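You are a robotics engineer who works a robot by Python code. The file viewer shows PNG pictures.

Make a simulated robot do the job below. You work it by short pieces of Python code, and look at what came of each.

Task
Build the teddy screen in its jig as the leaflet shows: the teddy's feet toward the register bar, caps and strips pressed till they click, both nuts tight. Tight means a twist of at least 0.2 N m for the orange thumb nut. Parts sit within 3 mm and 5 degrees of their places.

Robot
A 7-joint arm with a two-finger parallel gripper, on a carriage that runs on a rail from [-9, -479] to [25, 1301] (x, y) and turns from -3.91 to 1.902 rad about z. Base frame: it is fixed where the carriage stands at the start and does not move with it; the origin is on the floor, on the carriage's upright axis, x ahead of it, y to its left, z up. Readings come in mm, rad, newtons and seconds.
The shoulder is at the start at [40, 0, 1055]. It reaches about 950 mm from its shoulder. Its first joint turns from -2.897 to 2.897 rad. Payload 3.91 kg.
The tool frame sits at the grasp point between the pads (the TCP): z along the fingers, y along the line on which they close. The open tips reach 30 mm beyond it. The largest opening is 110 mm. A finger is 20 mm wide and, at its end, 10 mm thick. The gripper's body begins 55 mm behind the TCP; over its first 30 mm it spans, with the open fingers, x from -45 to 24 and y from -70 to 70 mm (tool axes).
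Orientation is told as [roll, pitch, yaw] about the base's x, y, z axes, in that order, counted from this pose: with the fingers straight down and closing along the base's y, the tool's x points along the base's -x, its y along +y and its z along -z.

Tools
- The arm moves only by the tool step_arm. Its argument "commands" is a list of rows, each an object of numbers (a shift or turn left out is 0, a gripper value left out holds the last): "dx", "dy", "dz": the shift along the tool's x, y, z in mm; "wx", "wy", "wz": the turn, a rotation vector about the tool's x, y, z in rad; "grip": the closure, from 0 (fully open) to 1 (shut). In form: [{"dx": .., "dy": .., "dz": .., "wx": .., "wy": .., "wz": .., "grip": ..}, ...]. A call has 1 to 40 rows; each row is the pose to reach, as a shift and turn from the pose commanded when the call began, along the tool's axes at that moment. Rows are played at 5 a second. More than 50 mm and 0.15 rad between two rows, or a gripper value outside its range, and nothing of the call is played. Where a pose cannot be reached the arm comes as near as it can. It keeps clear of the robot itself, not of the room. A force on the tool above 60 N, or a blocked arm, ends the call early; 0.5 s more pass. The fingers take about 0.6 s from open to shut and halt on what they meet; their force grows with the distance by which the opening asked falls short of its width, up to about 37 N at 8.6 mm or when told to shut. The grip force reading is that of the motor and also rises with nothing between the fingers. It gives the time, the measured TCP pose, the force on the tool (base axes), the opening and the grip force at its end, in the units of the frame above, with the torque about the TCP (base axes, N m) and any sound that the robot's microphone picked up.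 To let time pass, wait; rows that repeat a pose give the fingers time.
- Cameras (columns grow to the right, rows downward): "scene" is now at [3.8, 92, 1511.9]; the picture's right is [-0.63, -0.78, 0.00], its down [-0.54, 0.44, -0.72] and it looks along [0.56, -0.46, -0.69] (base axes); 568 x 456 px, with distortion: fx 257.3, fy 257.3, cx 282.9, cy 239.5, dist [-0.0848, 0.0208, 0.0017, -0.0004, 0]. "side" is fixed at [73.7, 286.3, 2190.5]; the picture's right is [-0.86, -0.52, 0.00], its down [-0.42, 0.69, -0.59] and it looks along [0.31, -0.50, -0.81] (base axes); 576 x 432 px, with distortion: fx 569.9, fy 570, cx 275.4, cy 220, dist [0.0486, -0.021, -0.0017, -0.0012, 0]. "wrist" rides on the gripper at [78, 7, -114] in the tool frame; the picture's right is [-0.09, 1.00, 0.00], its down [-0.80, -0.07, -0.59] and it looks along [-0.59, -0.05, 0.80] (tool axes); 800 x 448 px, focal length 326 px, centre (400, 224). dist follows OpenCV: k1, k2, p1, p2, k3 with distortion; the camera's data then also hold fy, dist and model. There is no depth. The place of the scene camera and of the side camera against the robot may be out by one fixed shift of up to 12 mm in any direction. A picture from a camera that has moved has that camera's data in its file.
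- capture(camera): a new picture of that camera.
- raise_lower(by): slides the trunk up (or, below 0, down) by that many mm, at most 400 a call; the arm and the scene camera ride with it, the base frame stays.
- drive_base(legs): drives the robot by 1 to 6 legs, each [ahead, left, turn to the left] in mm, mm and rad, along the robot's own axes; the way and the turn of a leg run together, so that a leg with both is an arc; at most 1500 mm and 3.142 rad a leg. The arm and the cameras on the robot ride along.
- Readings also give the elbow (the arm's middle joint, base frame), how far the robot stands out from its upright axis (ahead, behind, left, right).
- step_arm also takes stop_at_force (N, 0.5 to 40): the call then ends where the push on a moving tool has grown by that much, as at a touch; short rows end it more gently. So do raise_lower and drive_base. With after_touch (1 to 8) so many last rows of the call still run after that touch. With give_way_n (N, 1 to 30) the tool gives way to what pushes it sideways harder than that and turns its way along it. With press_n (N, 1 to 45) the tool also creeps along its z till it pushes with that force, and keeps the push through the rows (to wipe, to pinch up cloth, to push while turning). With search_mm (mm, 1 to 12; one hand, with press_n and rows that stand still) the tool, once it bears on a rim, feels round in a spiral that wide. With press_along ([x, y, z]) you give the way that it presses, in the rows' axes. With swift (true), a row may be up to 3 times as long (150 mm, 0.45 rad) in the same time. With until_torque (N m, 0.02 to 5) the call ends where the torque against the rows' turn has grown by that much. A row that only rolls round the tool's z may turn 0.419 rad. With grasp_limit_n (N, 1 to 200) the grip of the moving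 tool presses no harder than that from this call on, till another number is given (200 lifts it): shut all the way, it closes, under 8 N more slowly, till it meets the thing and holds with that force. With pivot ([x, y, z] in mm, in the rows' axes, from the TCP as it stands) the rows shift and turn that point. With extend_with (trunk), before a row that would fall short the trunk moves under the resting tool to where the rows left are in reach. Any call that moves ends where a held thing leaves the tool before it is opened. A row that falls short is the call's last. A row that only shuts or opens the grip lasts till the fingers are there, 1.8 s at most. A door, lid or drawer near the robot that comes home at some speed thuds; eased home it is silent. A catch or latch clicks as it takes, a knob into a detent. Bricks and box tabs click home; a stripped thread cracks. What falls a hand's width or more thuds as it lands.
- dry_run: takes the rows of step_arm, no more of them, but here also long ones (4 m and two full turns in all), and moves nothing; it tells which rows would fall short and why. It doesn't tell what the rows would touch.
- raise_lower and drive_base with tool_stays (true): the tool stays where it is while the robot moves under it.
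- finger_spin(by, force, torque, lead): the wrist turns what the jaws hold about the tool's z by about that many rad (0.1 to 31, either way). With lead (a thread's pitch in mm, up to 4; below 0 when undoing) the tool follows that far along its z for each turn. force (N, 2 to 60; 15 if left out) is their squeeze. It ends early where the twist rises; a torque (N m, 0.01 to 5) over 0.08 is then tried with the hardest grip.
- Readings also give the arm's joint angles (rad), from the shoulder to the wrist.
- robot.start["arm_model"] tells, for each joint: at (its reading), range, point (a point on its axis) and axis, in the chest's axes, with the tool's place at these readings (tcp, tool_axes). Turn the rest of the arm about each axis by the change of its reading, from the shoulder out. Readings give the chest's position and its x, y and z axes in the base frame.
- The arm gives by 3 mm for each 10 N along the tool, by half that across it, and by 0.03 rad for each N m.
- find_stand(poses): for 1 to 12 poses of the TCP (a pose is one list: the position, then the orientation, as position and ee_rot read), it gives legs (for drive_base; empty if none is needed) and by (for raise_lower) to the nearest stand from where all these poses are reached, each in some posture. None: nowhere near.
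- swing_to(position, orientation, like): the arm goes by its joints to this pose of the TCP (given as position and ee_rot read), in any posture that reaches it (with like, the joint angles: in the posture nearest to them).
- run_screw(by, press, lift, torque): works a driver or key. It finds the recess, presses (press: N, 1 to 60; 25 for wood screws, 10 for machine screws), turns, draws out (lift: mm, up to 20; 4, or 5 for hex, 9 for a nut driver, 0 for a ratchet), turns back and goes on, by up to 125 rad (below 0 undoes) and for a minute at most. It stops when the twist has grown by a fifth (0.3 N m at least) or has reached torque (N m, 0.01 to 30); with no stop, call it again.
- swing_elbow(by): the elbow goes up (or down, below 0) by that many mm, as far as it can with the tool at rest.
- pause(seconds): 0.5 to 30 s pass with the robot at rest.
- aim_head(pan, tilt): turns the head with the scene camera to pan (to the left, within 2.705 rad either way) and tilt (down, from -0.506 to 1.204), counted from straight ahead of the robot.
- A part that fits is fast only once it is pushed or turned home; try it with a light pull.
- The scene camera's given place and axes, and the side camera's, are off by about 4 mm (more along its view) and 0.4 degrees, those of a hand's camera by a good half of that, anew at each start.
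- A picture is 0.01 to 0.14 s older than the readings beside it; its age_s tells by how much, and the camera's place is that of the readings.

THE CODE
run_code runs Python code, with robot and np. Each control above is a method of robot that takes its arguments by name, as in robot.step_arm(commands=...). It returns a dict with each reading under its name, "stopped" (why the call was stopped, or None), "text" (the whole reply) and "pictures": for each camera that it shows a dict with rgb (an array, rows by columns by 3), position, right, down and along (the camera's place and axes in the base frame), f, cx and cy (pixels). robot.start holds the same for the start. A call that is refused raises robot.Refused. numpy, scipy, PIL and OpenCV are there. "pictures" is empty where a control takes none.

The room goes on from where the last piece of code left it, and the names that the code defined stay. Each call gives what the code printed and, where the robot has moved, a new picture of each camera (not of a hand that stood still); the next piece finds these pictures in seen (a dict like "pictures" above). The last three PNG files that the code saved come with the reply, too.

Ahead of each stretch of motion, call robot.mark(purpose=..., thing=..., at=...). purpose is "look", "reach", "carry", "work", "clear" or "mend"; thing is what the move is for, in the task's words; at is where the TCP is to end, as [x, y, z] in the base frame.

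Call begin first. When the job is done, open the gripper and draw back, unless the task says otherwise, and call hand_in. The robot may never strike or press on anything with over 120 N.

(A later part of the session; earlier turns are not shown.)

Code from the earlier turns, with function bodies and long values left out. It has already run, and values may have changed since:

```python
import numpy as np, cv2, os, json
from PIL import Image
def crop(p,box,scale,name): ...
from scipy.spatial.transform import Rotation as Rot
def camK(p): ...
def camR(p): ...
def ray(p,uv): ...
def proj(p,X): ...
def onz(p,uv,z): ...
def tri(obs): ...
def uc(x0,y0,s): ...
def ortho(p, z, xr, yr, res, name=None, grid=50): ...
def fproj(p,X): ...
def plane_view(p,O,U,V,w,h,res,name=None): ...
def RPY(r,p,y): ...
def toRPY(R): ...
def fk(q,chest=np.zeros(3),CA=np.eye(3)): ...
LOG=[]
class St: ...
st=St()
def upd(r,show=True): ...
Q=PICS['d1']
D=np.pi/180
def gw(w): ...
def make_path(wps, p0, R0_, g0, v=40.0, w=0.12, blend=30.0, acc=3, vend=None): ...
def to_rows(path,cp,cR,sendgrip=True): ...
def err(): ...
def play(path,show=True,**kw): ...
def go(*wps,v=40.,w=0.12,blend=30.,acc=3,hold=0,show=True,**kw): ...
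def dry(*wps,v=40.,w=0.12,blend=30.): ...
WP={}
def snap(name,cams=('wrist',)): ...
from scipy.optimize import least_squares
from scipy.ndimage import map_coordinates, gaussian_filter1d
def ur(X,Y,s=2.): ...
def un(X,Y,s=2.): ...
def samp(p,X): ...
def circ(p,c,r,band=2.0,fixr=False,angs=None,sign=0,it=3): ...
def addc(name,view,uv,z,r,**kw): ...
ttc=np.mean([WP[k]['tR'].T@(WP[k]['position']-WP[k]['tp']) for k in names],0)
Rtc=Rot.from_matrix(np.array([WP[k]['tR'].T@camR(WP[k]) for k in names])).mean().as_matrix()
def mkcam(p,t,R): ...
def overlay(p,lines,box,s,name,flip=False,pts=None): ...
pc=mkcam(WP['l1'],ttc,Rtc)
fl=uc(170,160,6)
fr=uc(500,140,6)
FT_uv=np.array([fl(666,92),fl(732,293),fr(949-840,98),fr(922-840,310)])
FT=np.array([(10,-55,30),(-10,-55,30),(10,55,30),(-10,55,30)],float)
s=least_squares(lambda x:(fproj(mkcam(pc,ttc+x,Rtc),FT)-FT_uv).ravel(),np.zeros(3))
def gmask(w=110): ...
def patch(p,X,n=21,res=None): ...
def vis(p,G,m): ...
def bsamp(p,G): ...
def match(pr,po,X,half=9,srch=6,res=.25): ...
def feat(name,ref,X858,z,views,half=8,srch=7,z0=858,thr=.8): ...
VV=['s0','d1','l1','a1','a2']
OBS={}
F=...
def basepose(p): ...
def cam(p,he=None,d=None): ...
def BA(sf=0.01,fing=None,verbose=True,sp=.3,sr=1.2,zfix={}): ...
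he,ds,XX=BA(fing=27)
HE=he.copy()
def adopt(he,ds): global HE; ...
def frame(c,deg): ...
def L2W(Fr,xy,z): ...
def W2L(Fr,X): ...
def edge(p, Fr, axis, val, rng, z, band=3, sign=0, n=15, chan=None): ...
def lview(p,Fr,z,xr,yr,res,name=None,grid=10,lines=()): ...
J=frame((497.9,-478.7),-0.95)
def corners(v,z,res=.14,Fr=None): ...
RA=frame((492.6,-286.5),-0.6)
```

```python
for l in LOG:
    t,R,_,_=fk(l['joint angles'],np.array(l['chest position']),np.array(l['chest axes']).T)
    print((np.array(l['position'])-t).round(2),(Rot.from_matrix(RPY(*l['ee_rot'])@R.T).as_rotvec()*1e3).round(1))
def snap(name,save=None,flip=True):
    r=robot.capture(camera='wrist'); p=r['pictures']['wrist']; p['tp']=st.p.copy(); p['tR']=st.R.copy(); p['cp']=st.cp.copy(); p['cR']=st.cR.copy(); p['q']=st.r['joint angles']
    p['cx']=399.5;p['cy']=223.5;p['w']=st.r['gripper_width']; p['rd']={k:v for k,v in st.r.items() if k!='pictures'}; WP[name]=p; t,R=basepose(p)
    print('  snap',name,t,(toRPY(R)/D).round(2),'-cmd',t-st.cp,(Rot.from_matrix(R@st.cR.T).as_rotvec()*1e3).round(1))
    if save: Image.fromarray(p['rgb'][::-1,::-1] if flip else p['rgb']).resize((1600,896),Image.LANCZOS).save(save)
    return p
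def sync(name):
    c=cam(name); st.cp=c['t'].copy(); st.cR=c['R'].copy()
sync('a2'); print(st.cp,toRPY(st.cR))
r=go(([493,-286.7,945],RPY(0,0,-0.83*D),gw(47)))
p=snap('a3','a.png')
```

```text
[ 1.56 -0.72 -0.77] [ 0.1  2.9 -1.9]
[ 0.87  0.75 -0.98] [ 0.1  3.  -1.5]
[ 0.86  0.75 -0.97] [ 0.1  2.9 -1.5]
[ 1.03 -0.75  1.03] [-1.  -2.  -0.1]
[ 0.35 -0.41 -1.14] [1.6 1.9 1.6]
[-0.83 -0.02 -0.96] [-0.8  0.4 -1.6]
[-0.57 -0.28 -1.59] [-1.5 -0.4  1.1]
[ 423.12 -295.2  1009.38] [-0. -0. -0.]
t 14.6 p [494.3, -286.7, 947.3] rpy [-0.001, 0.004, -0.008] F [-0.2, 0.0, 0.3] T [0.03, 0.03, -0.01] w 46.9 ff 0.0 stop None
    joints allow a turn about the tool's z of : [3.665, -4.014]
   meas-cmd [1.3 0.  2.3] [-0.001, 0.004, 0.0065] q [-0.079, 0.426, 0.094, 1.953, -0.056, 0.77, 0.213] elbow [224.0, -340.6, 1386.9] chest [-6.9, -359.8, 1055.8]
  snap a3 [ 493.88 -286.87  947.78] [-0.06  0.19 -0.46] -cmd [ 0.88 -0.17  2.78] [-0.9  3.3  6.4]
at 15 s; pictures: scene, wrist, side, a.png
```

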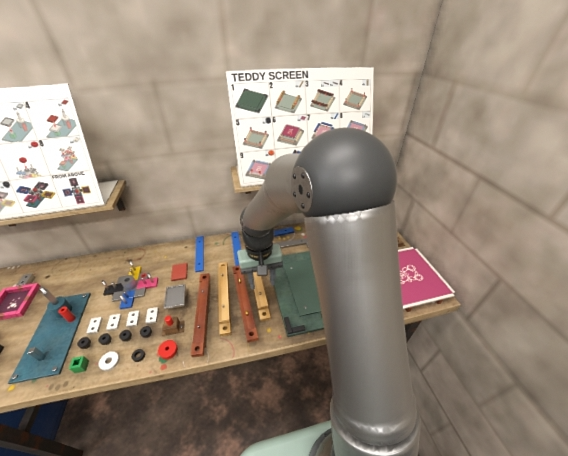

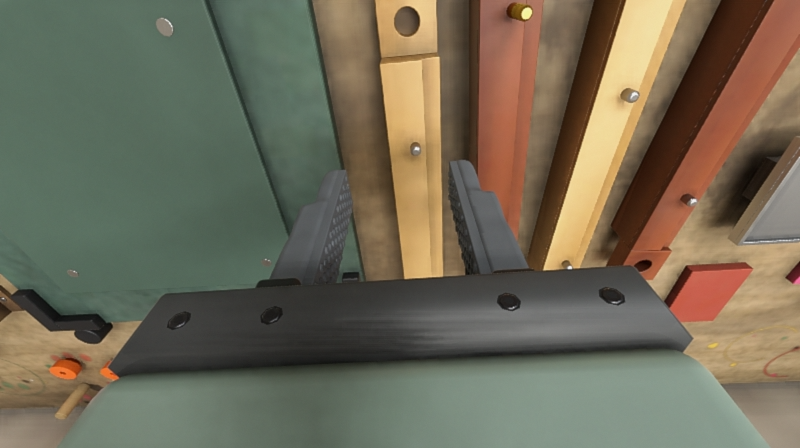

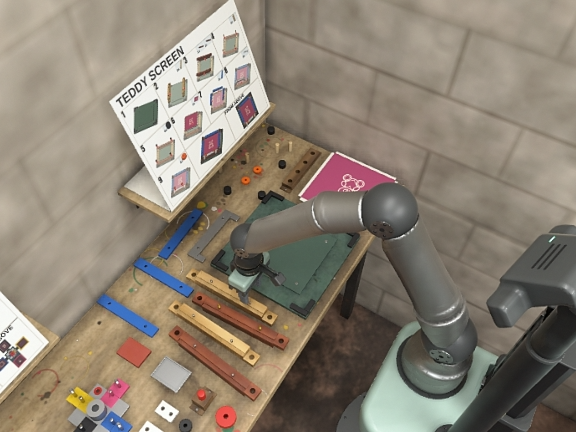

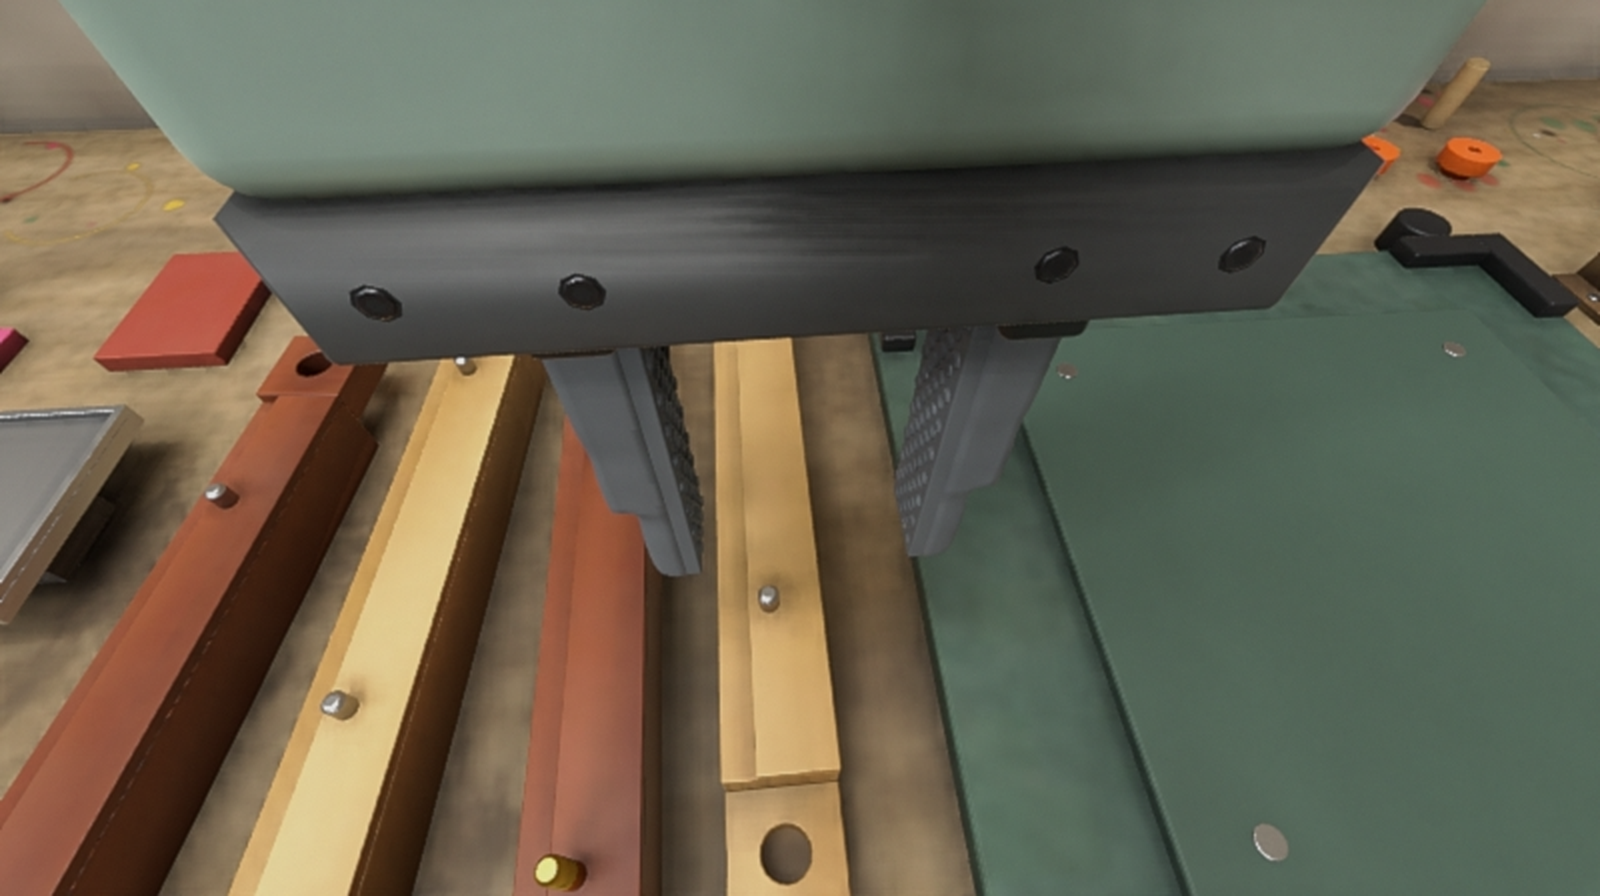

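```python
def grip(g,n=1,**kw):
    return play([(st.cp.copy(),st.cR.copy(),g)]*n,**kw)
r=go(([492.6,-286.7,892],RPY(0,-0.002,-1.0*D)),v=25)
p=snap('a4')
r=grip(1.0)
p=snap('a5','a.png')
```

```text
t 16.3 p [493.1, -285.3, 905.3] rpy [0.017, -0.001, -0.016] F [-3.7, -3.1, 28.5] T [0.67, 0.14, 0.0] w 46.7 ff 0.1 stop None
    joints allow a turn about the tool's z of : [3.665, -4.014]
   meas-cmd [ 0.5  1.4 13.3] [0.017, 0.0007, 0.0015] q [-0.073, 0.503, 0.096, 1.979, -0.047, 0.658, 0.211] elbow [246.8, -338.2, 1370.5] chest [-8.5, -359.4, 1055.0]
  snap a4 [ 493.28 -286.    905.15] [ 1.01 -0.07 -0.88] -cmd [ 0.68  0.7  13.15] [17.7  0.5  2.1]
t 17.3 p [493.6, -285.2, 905.2] rpy [0.017, -0.002, -0.007] F [-3.7, -0.6, 28.0] T [0.41, 0.12, 0.31] w 20.5 ff 36.9 stop None
    mean force : [-3.13, -1.17, 28.37]
    joints allow a turn about the tool's z of : [3.665, -4.014]
   meas-cmd [ 1.   1.5 13.2] [0.017, -0.0002, 0.0105] q [-0.075, 0.504, 0.096, 1.976, -0.051, 0.661, 0.209] elbow [246.8, -338.2, 1370.5] chest [-8.5, -359.3, 1054.6]
  snap a5 [ 493.5  -285.23  905.45] [ 0.94 -0.07 -0.47] -cmd [ 0.9   1.47 13.45] [16.4  0.5  9.4]
at 17 s; pictures: scene, wrist, side, a.png
```

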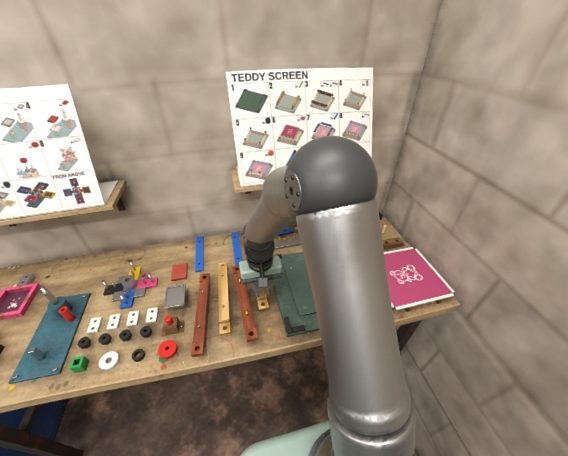

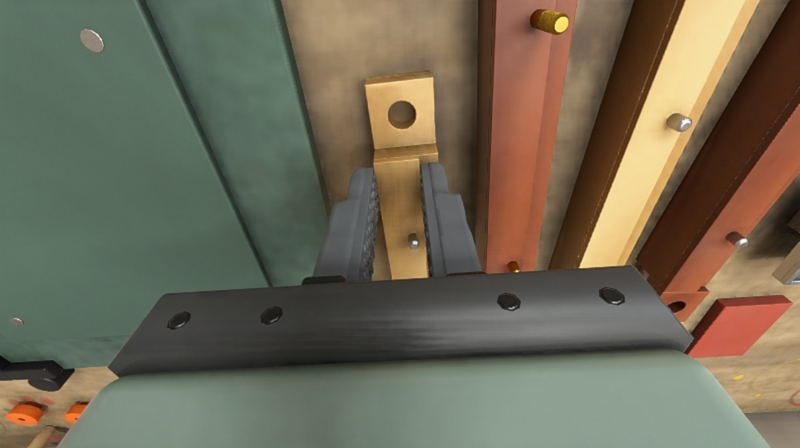

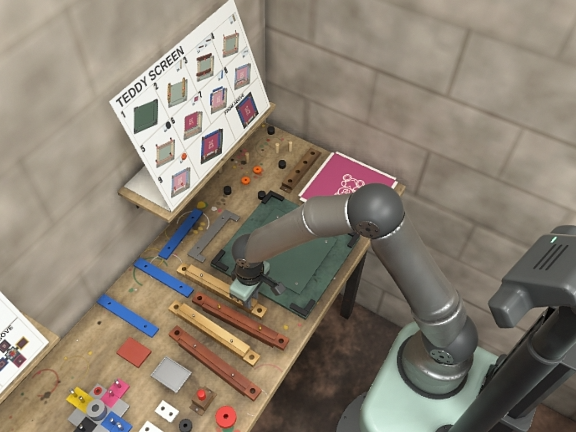

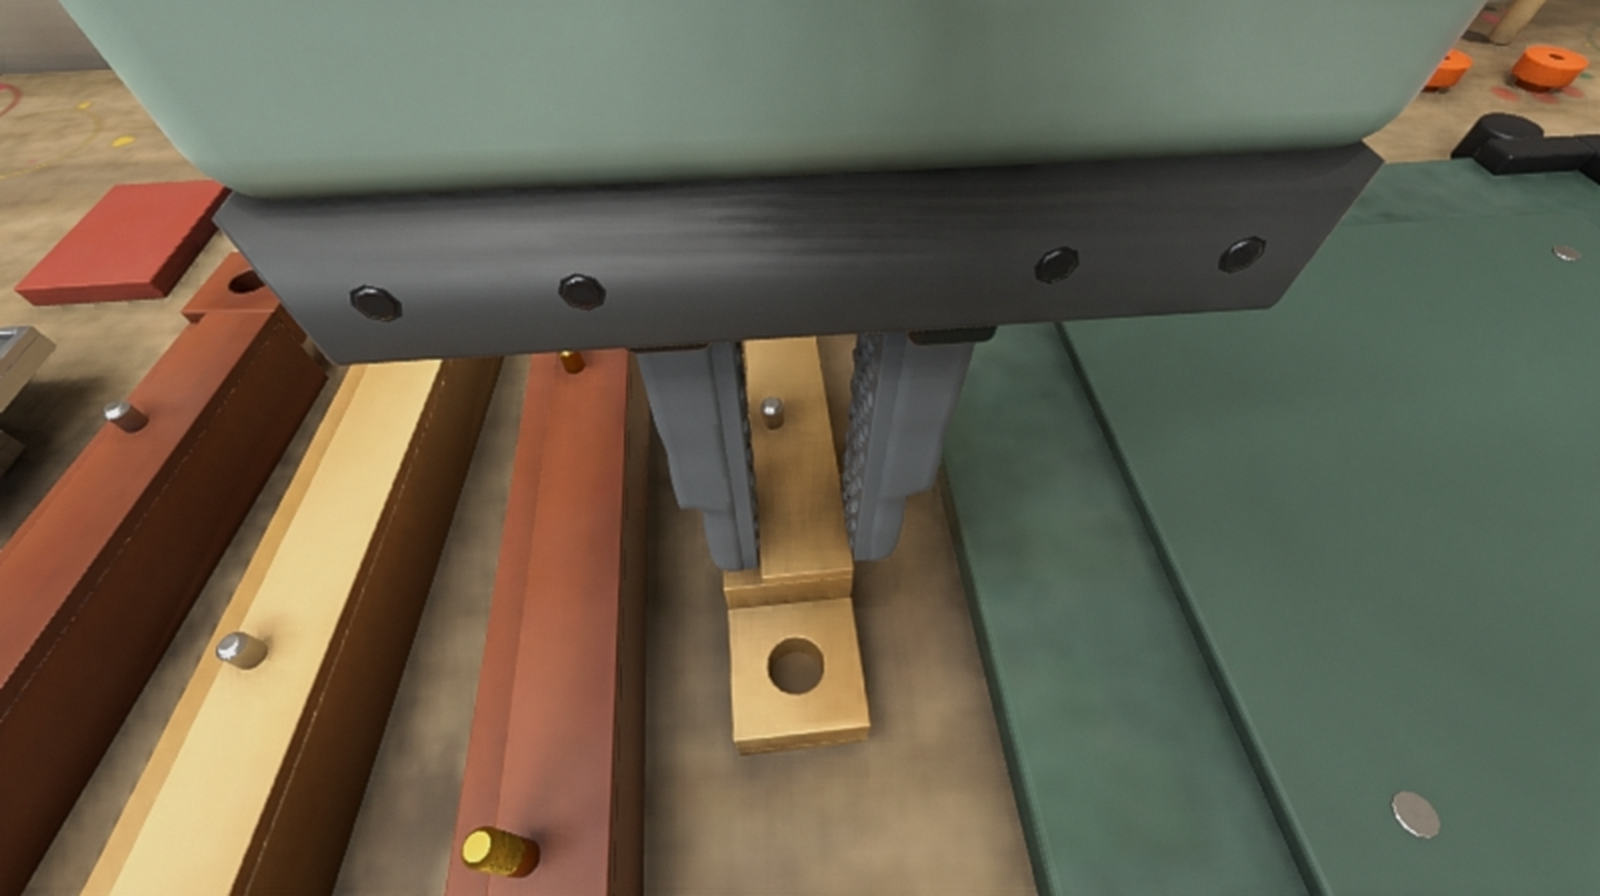

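```python
W0=frame((0,0),0)
ims=[lview(v,W0,867.5,(340,720),(-350,-200),.4,grid=25) for v in ('a2','a3','a4','a5')]
Image.fromarray(np.hstack(ims)).save('a.png')
a=ortho(seen['side'],868,(330,850),(-420,-50),0.55)
b=ortho(Q['side'],868,(330,850),(-420,-50),0.55)
Image.fromarray(np.hstack([b,a])).save('b.png')
```

```text
at 17 s; pictures: a.png, b.png
```

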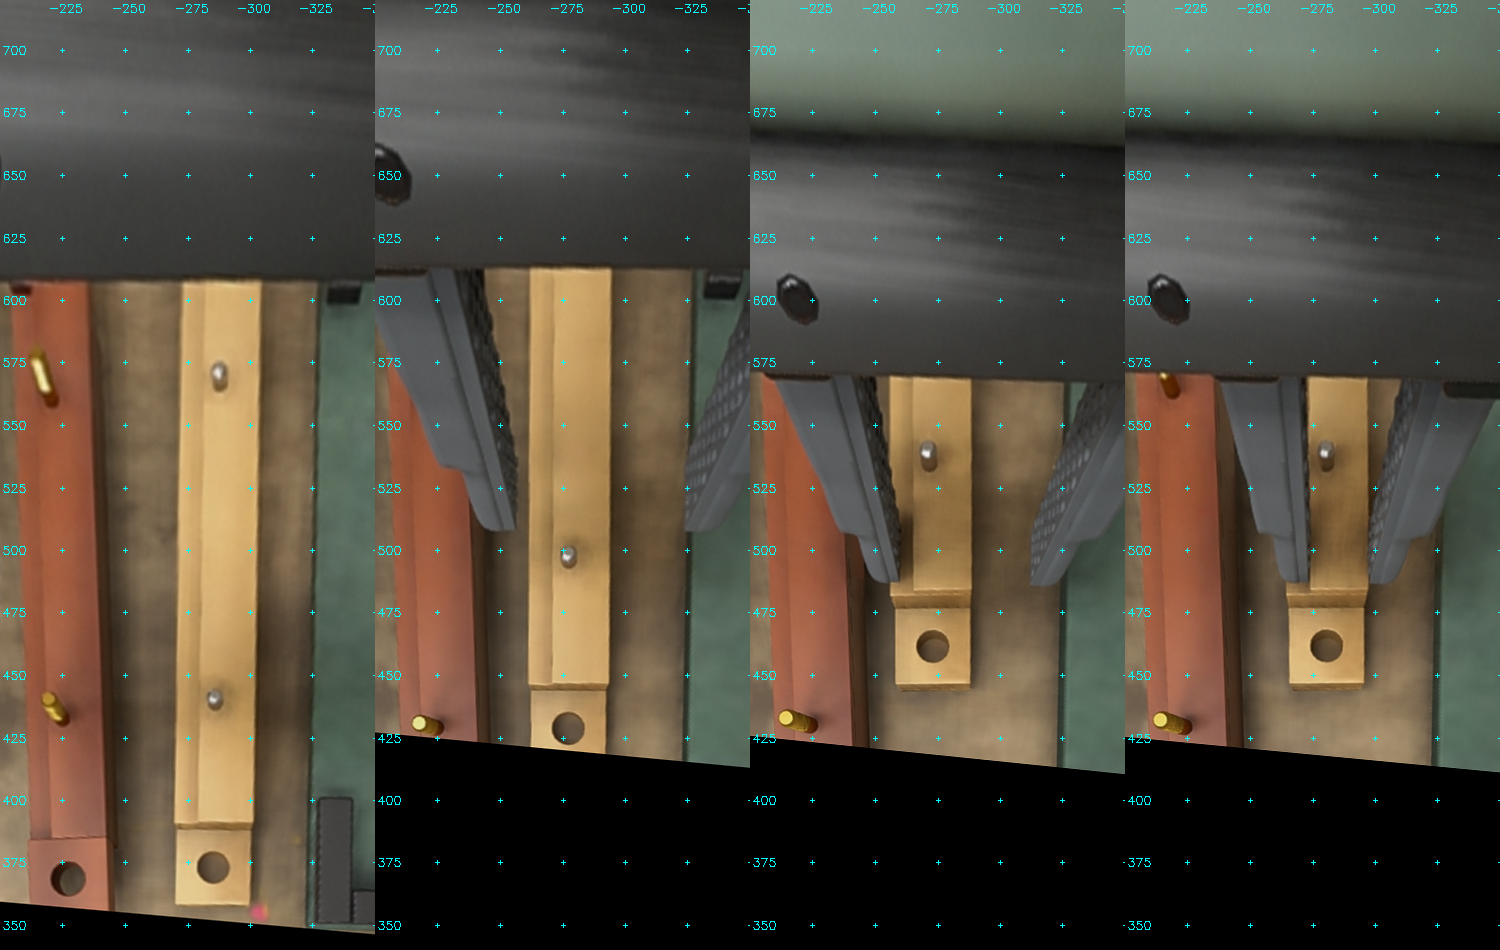

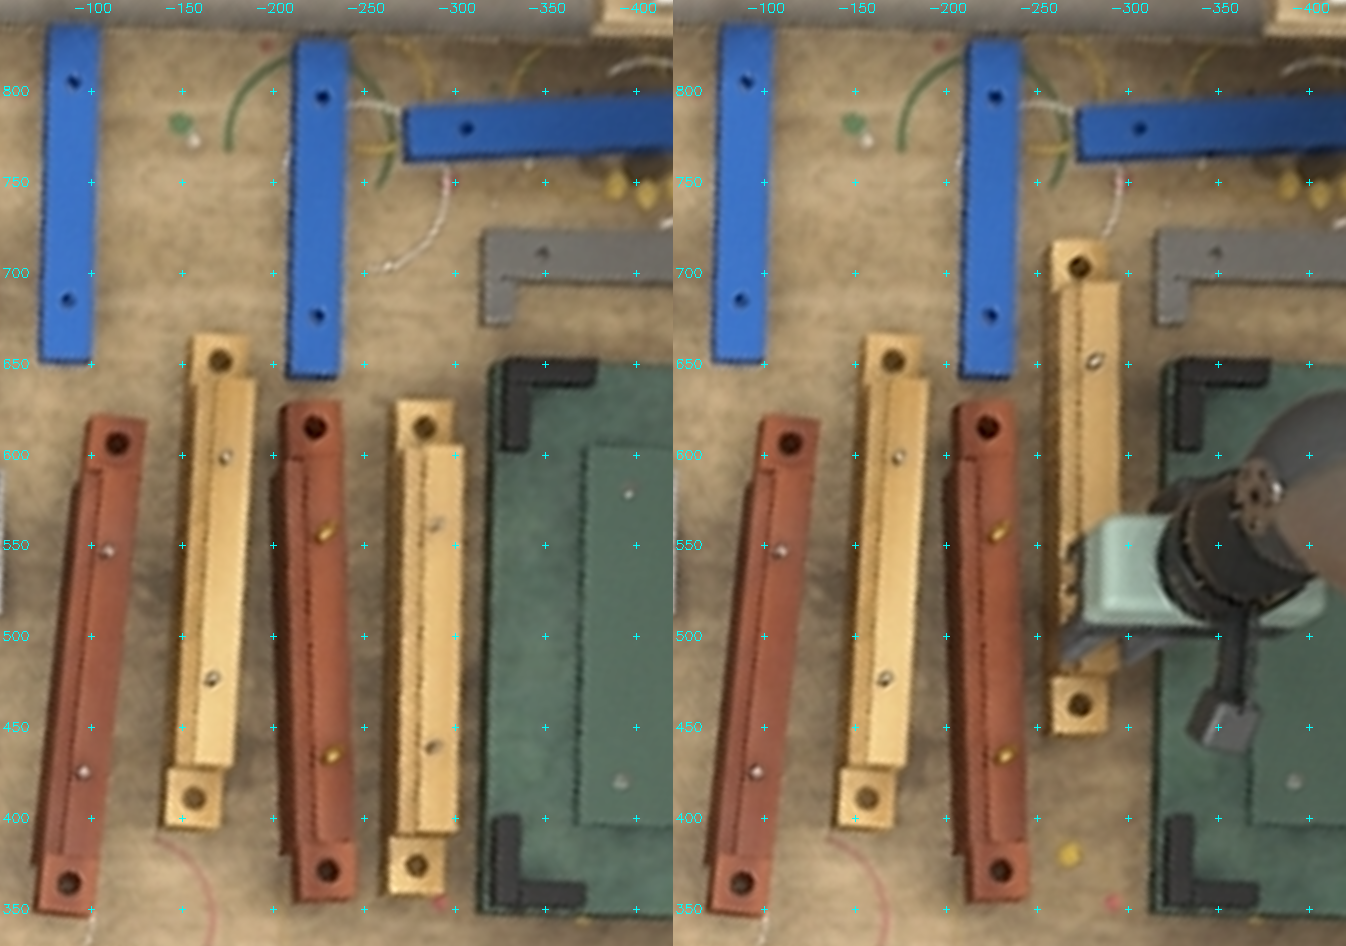

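```python
c=cam('a5'); h,rr,e=circ(c,(461.8,-280.3,867.5),6.5,sign=1); print(h,rr,e)
RA=frame((h[0]+120,h[1]),0)
print(edge(c,RA,1,-15,(-132,-108),867.5,sign=1),edge(c,RA,1,15,(-132,-108),867.5,sign=-1))
sdq=seen['side']; a_,_,_=circ(sdq,(463,-273,868),6.5,sign=1); b_,_,_=circ(sdq,(703,-273,868),6.5,sign=1); print(a_,b_,np.arctan2(*(b_-a_)[1::-1])/D)
a_,_,_=circ(Q['side'],(374,-279,868),6.5,sign=1); b_,_,_=circ(Q['side'],(615,-283,868),6.5,sign=1); print(a_,b_,np.arctan2(*(b_-a_)[1::-1])/D)
robot.mark(purpose='mend',thing='first pine rail (shifted)',at=[582,-280,890])
r=go(([492.6,-286.7,906],None,gw(47)),([494,-285,918],None,gw(50)),([578,-280.5,922],RPY(0,0,0),gw(50)),v=25,blend=10)
p=snap('a6','a.png')
lview('a6',W0,881.5,(440,660),(-330,-230),.2,'b.png')
```

```text
[ 461.83 -280.48  867.5 ] 6.564490851762321 0.040068154030945546
(np.float64(-14.94), np.float64(0.21), 0.04) (np.float64(14.96), np.float64(0.41), 0.05)
[ 462.42 -273.59  868.  ] [ 703.17 -273.37  868.  ] 0.05242227542264674
[ 373.98 -278.9   868.  ] [ 614.99 -283.22  868.  ] -1.0251430330918778
t 19.0 p [578.3, -280.0, 924.0] rpy [0.001, 0.006, 0.001] F [0.1, 0.5, 0.8] T [0.03, 0.03, -0.01] w 49.2 ff 0.1 stop None
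    joints allow a turn about the tool's z of : [3.665, -3.84]
   meas-cmd [0.3 0.5 2. ] [0.001, 0.006, 0.001] q [-0.08, 0.639, 0.086, 1.653, -0.063, 0.86, 0.19] elbow [286.7, -335.8, 1337.3] chest [-7.3, -360.3, 1054.9]
  snap a6 [ 577.86 -279.91  924.08] [0.06 0.4  0.06] -cmd [-0.14  0.59  2.08] [1.1 6.9 1. ]
at 19 s; pictures: scene, wrist, side, a.png, b.png
```

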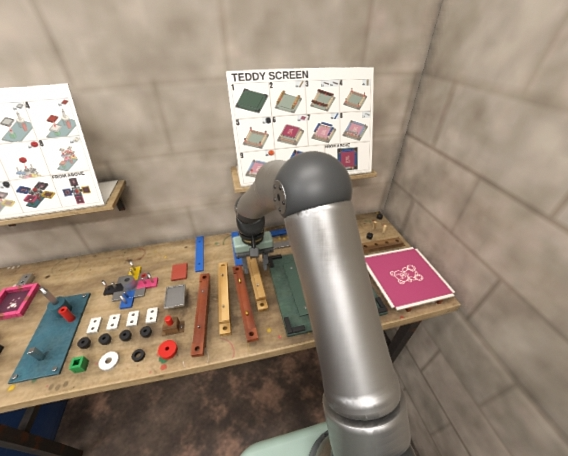

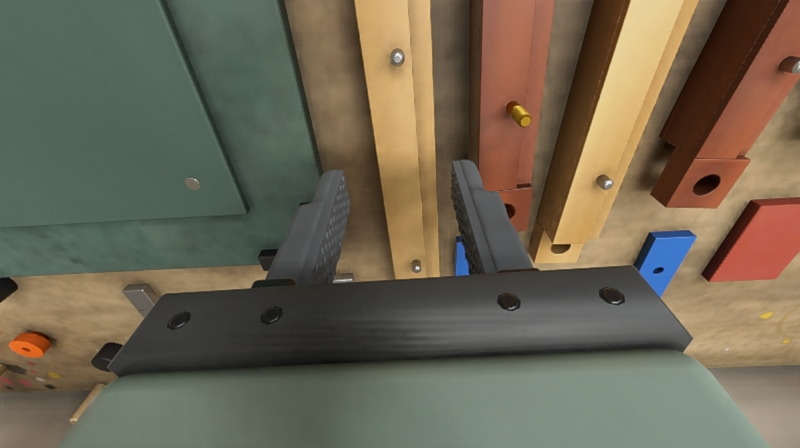

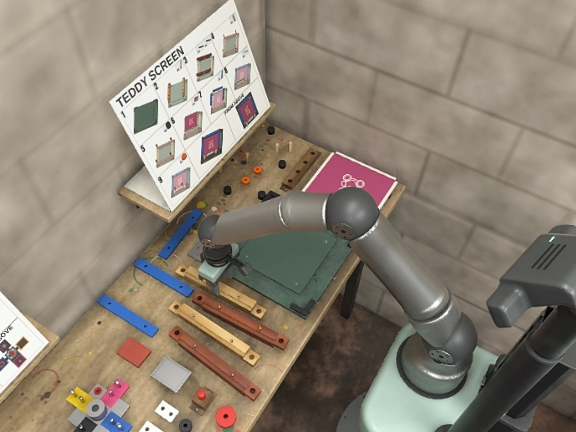

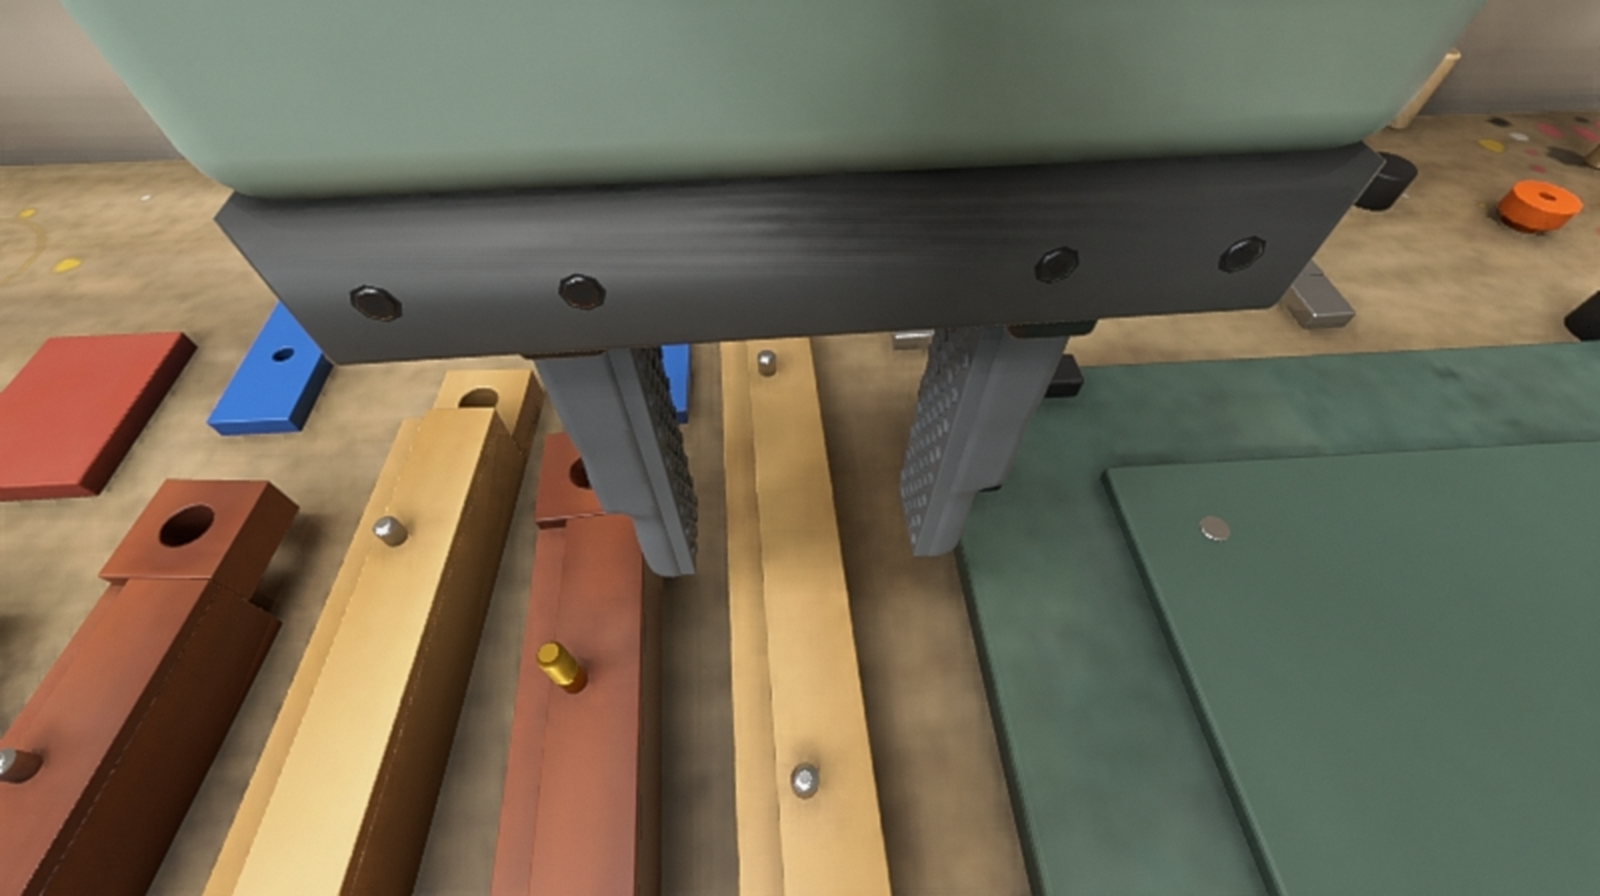

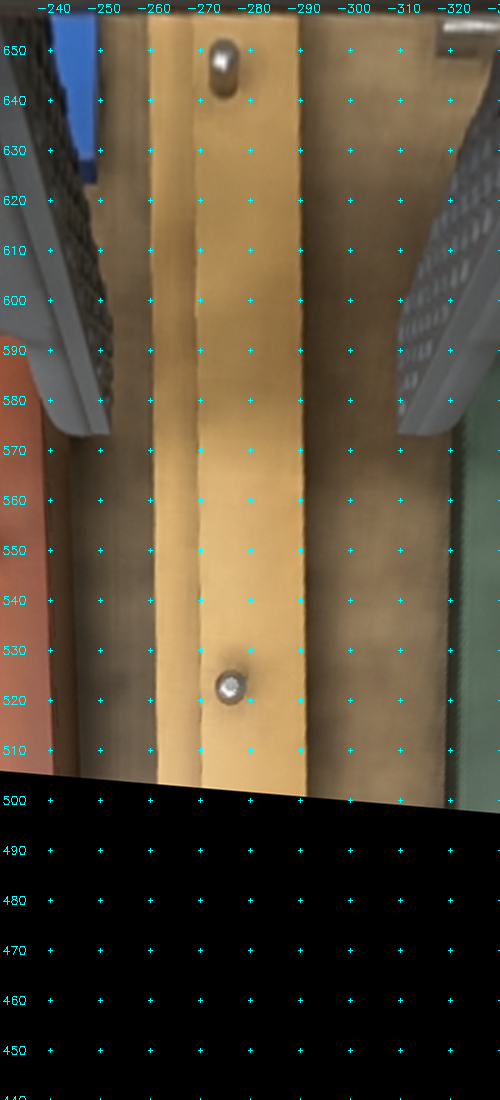

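```python
c=cam('a6'); RA=frame((582.3,-275.6),0.5)
print(edge(c,RA,1,-15,(-70,60),881.5,sign=1),edge(c,RA,1,15,(-70,60),878.5,sign=-1))
robot.mark(purpose='reach',thing='first pine rail',at=[582,-276,890])
r=go(([582.3,-275.9,888],RPY(0,-0.005,0.5*D)),v=20)
if abs(r['ft_force'][2])<4:
    r=grip(1.0); p=snap('a7','a.png')
    lview('a7',W0,881.5,(500,660),(-330,-230),.15,'b.png')
```

```text
(np.float64(-14.76), np.float64(0.09), 0.04) (np.float64(15.25), np.float64(0.13), 0.07)
t 20.2 p [583.1, -275.6, 890.3] rpy [0.001, -0.002, 0.009] F [0.3, -0.1, 0.6] T [-0.01, 0.0, -0.03] w 49.2 ff 0.2 stop None
    joints allow a turn about the tool's z of : [3.665, -3.84]
   meas-cmd [0.8 0.3 2.3] [0.001, 0.003, 0.0003] q [-0.093, 0.702, 0.08, 1.653, -0.073, 0.789, 0.197] elbow [304.5, -331.2, 1320.5] chest [-7.4, -360.3, 1054.9]
t 21.2 p [583.1, -275.6, 890.4] rpy [0.001, -0.004, 0.009] F [0.3, 0.5, -0.9] T [0.0, 0.0, 0.01] w 29.2 ff 36.6 stop None
    mean force : [-0.23, 0.04, -0.25]
    joints allow a turn about the tool's z of : [3.665, -3.84]
   meas-cmd [0.8 0.3 2.4] [0.001, 0.001, 0.0003] q [-0.093, 0.702, 0.08, 1.653, -0.073, 0.789, 0.197] elbow [304.5, -331.2, 1320.5] chest [-7.5, -360.3, 1054.9]
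  snap a7 [ 583.01 -275.44  889.57] [ 0.   -0.18  0.54] -cmd [0.71 0.46 1.57] [0.  1.9 0.7]
at 21 s; pictures: scene, wrist, side, a.png, b.png
```

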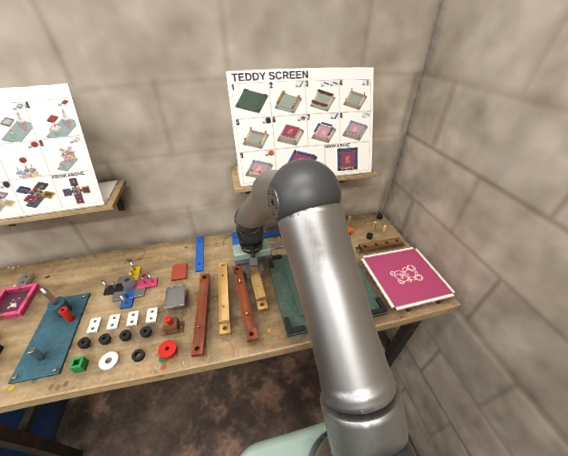

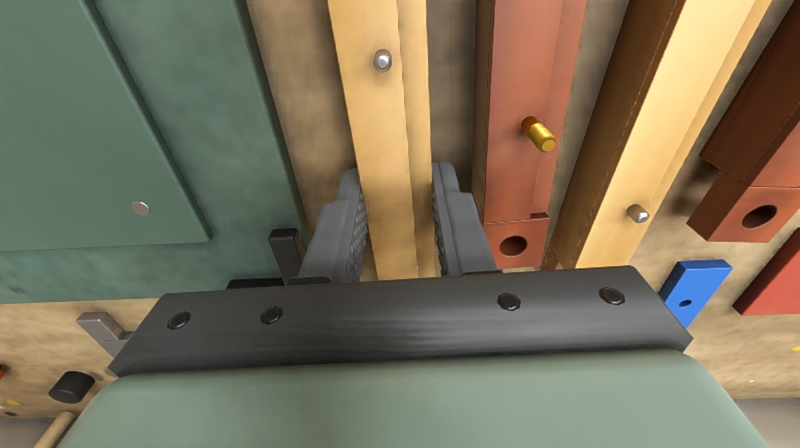

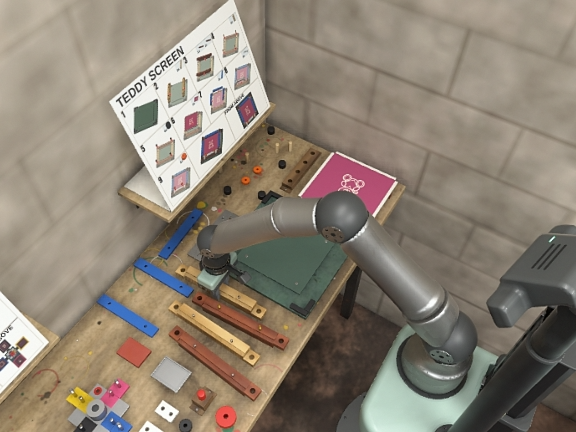

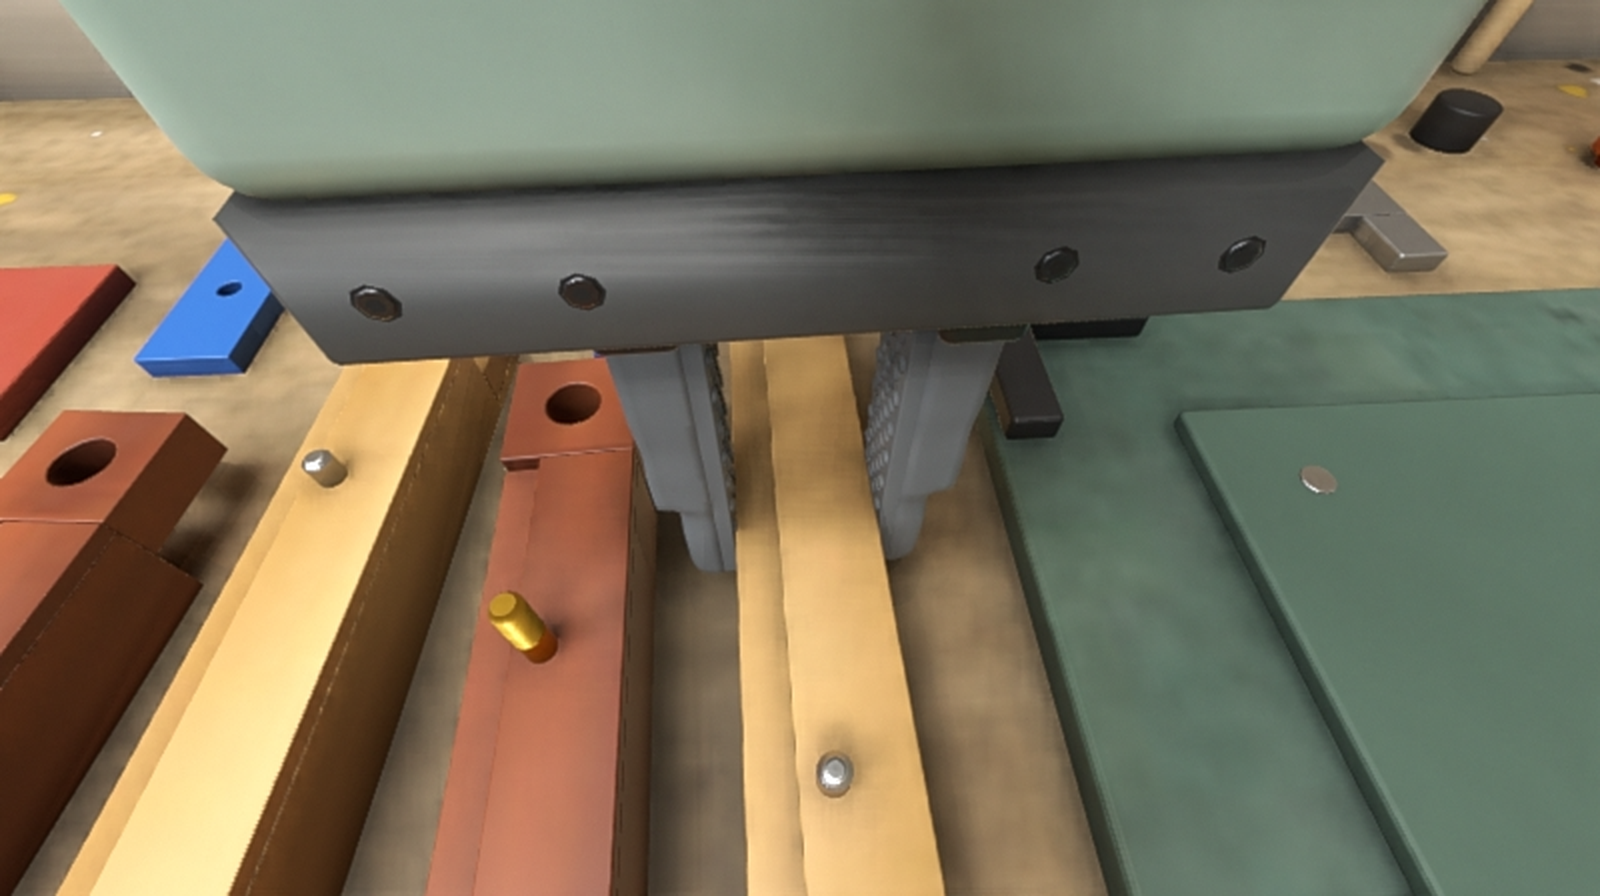

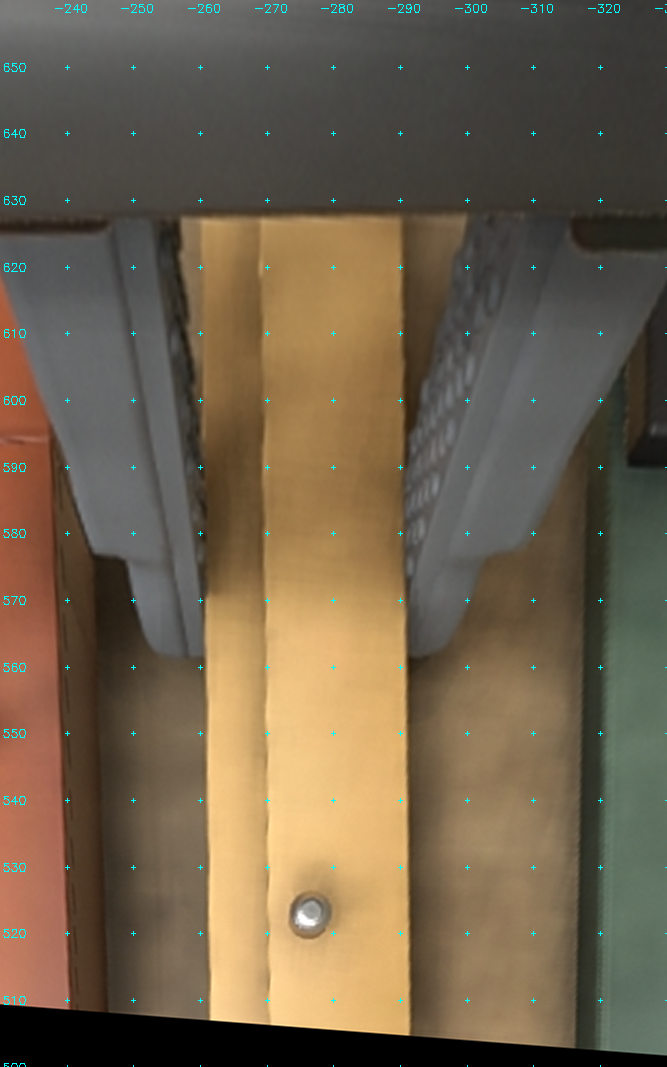

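```python
J=frame((497.7,-478.5),-0.95)
tgt=L2W(J,(0.4,-120+.2),900); print(tgt)
robot.mark(purpose='carry',thing='first pine rail',at=tgt.round(1).tolist())
Rj=RPY(0,-0.003,-0.95*D)
r=go(([582.3,-275.9,945],None),(tgt+[0,0,48],Rj),(tgt+[-0.3,0,15],Rj),blend=25)
p=snap('a8','a.png')
lview('a8',J,868.5,(-100,110),(-170,-50),.2,'b.png')
```

```text
[ 496.11 -598.29  900.  ]
t 24.4 p [499.0, -597.4, 917.1] rpy [-0.003, -0.002, -0.014] F [0.0, 0.0, -1.7] T [0.02, 0.03, 0.03] w 29.2 ff 36.6 stop None
    joints allow a turn about the tool's z of : [4.189, -3.316]
   meas-cmd [3.19 0.89 2.1 ] [-0.003, 0.001, 0.0026] q [0.483, 0.586, 0.017, 1.772, -0.017, 0.78, -0.442] elbow [247.6, -467.9, 1349.4] chest [-7.4, -360.4, 1054.9]
  snap a8 [ 499.65 -596.97  916.58] [-0.16 -0.1  -0.82] -cmd [3.84 1.32 1.58] [-2.7  1.2  2.3]
at 24 s; pictures: scene, wrist, side, a.png, b.png
```

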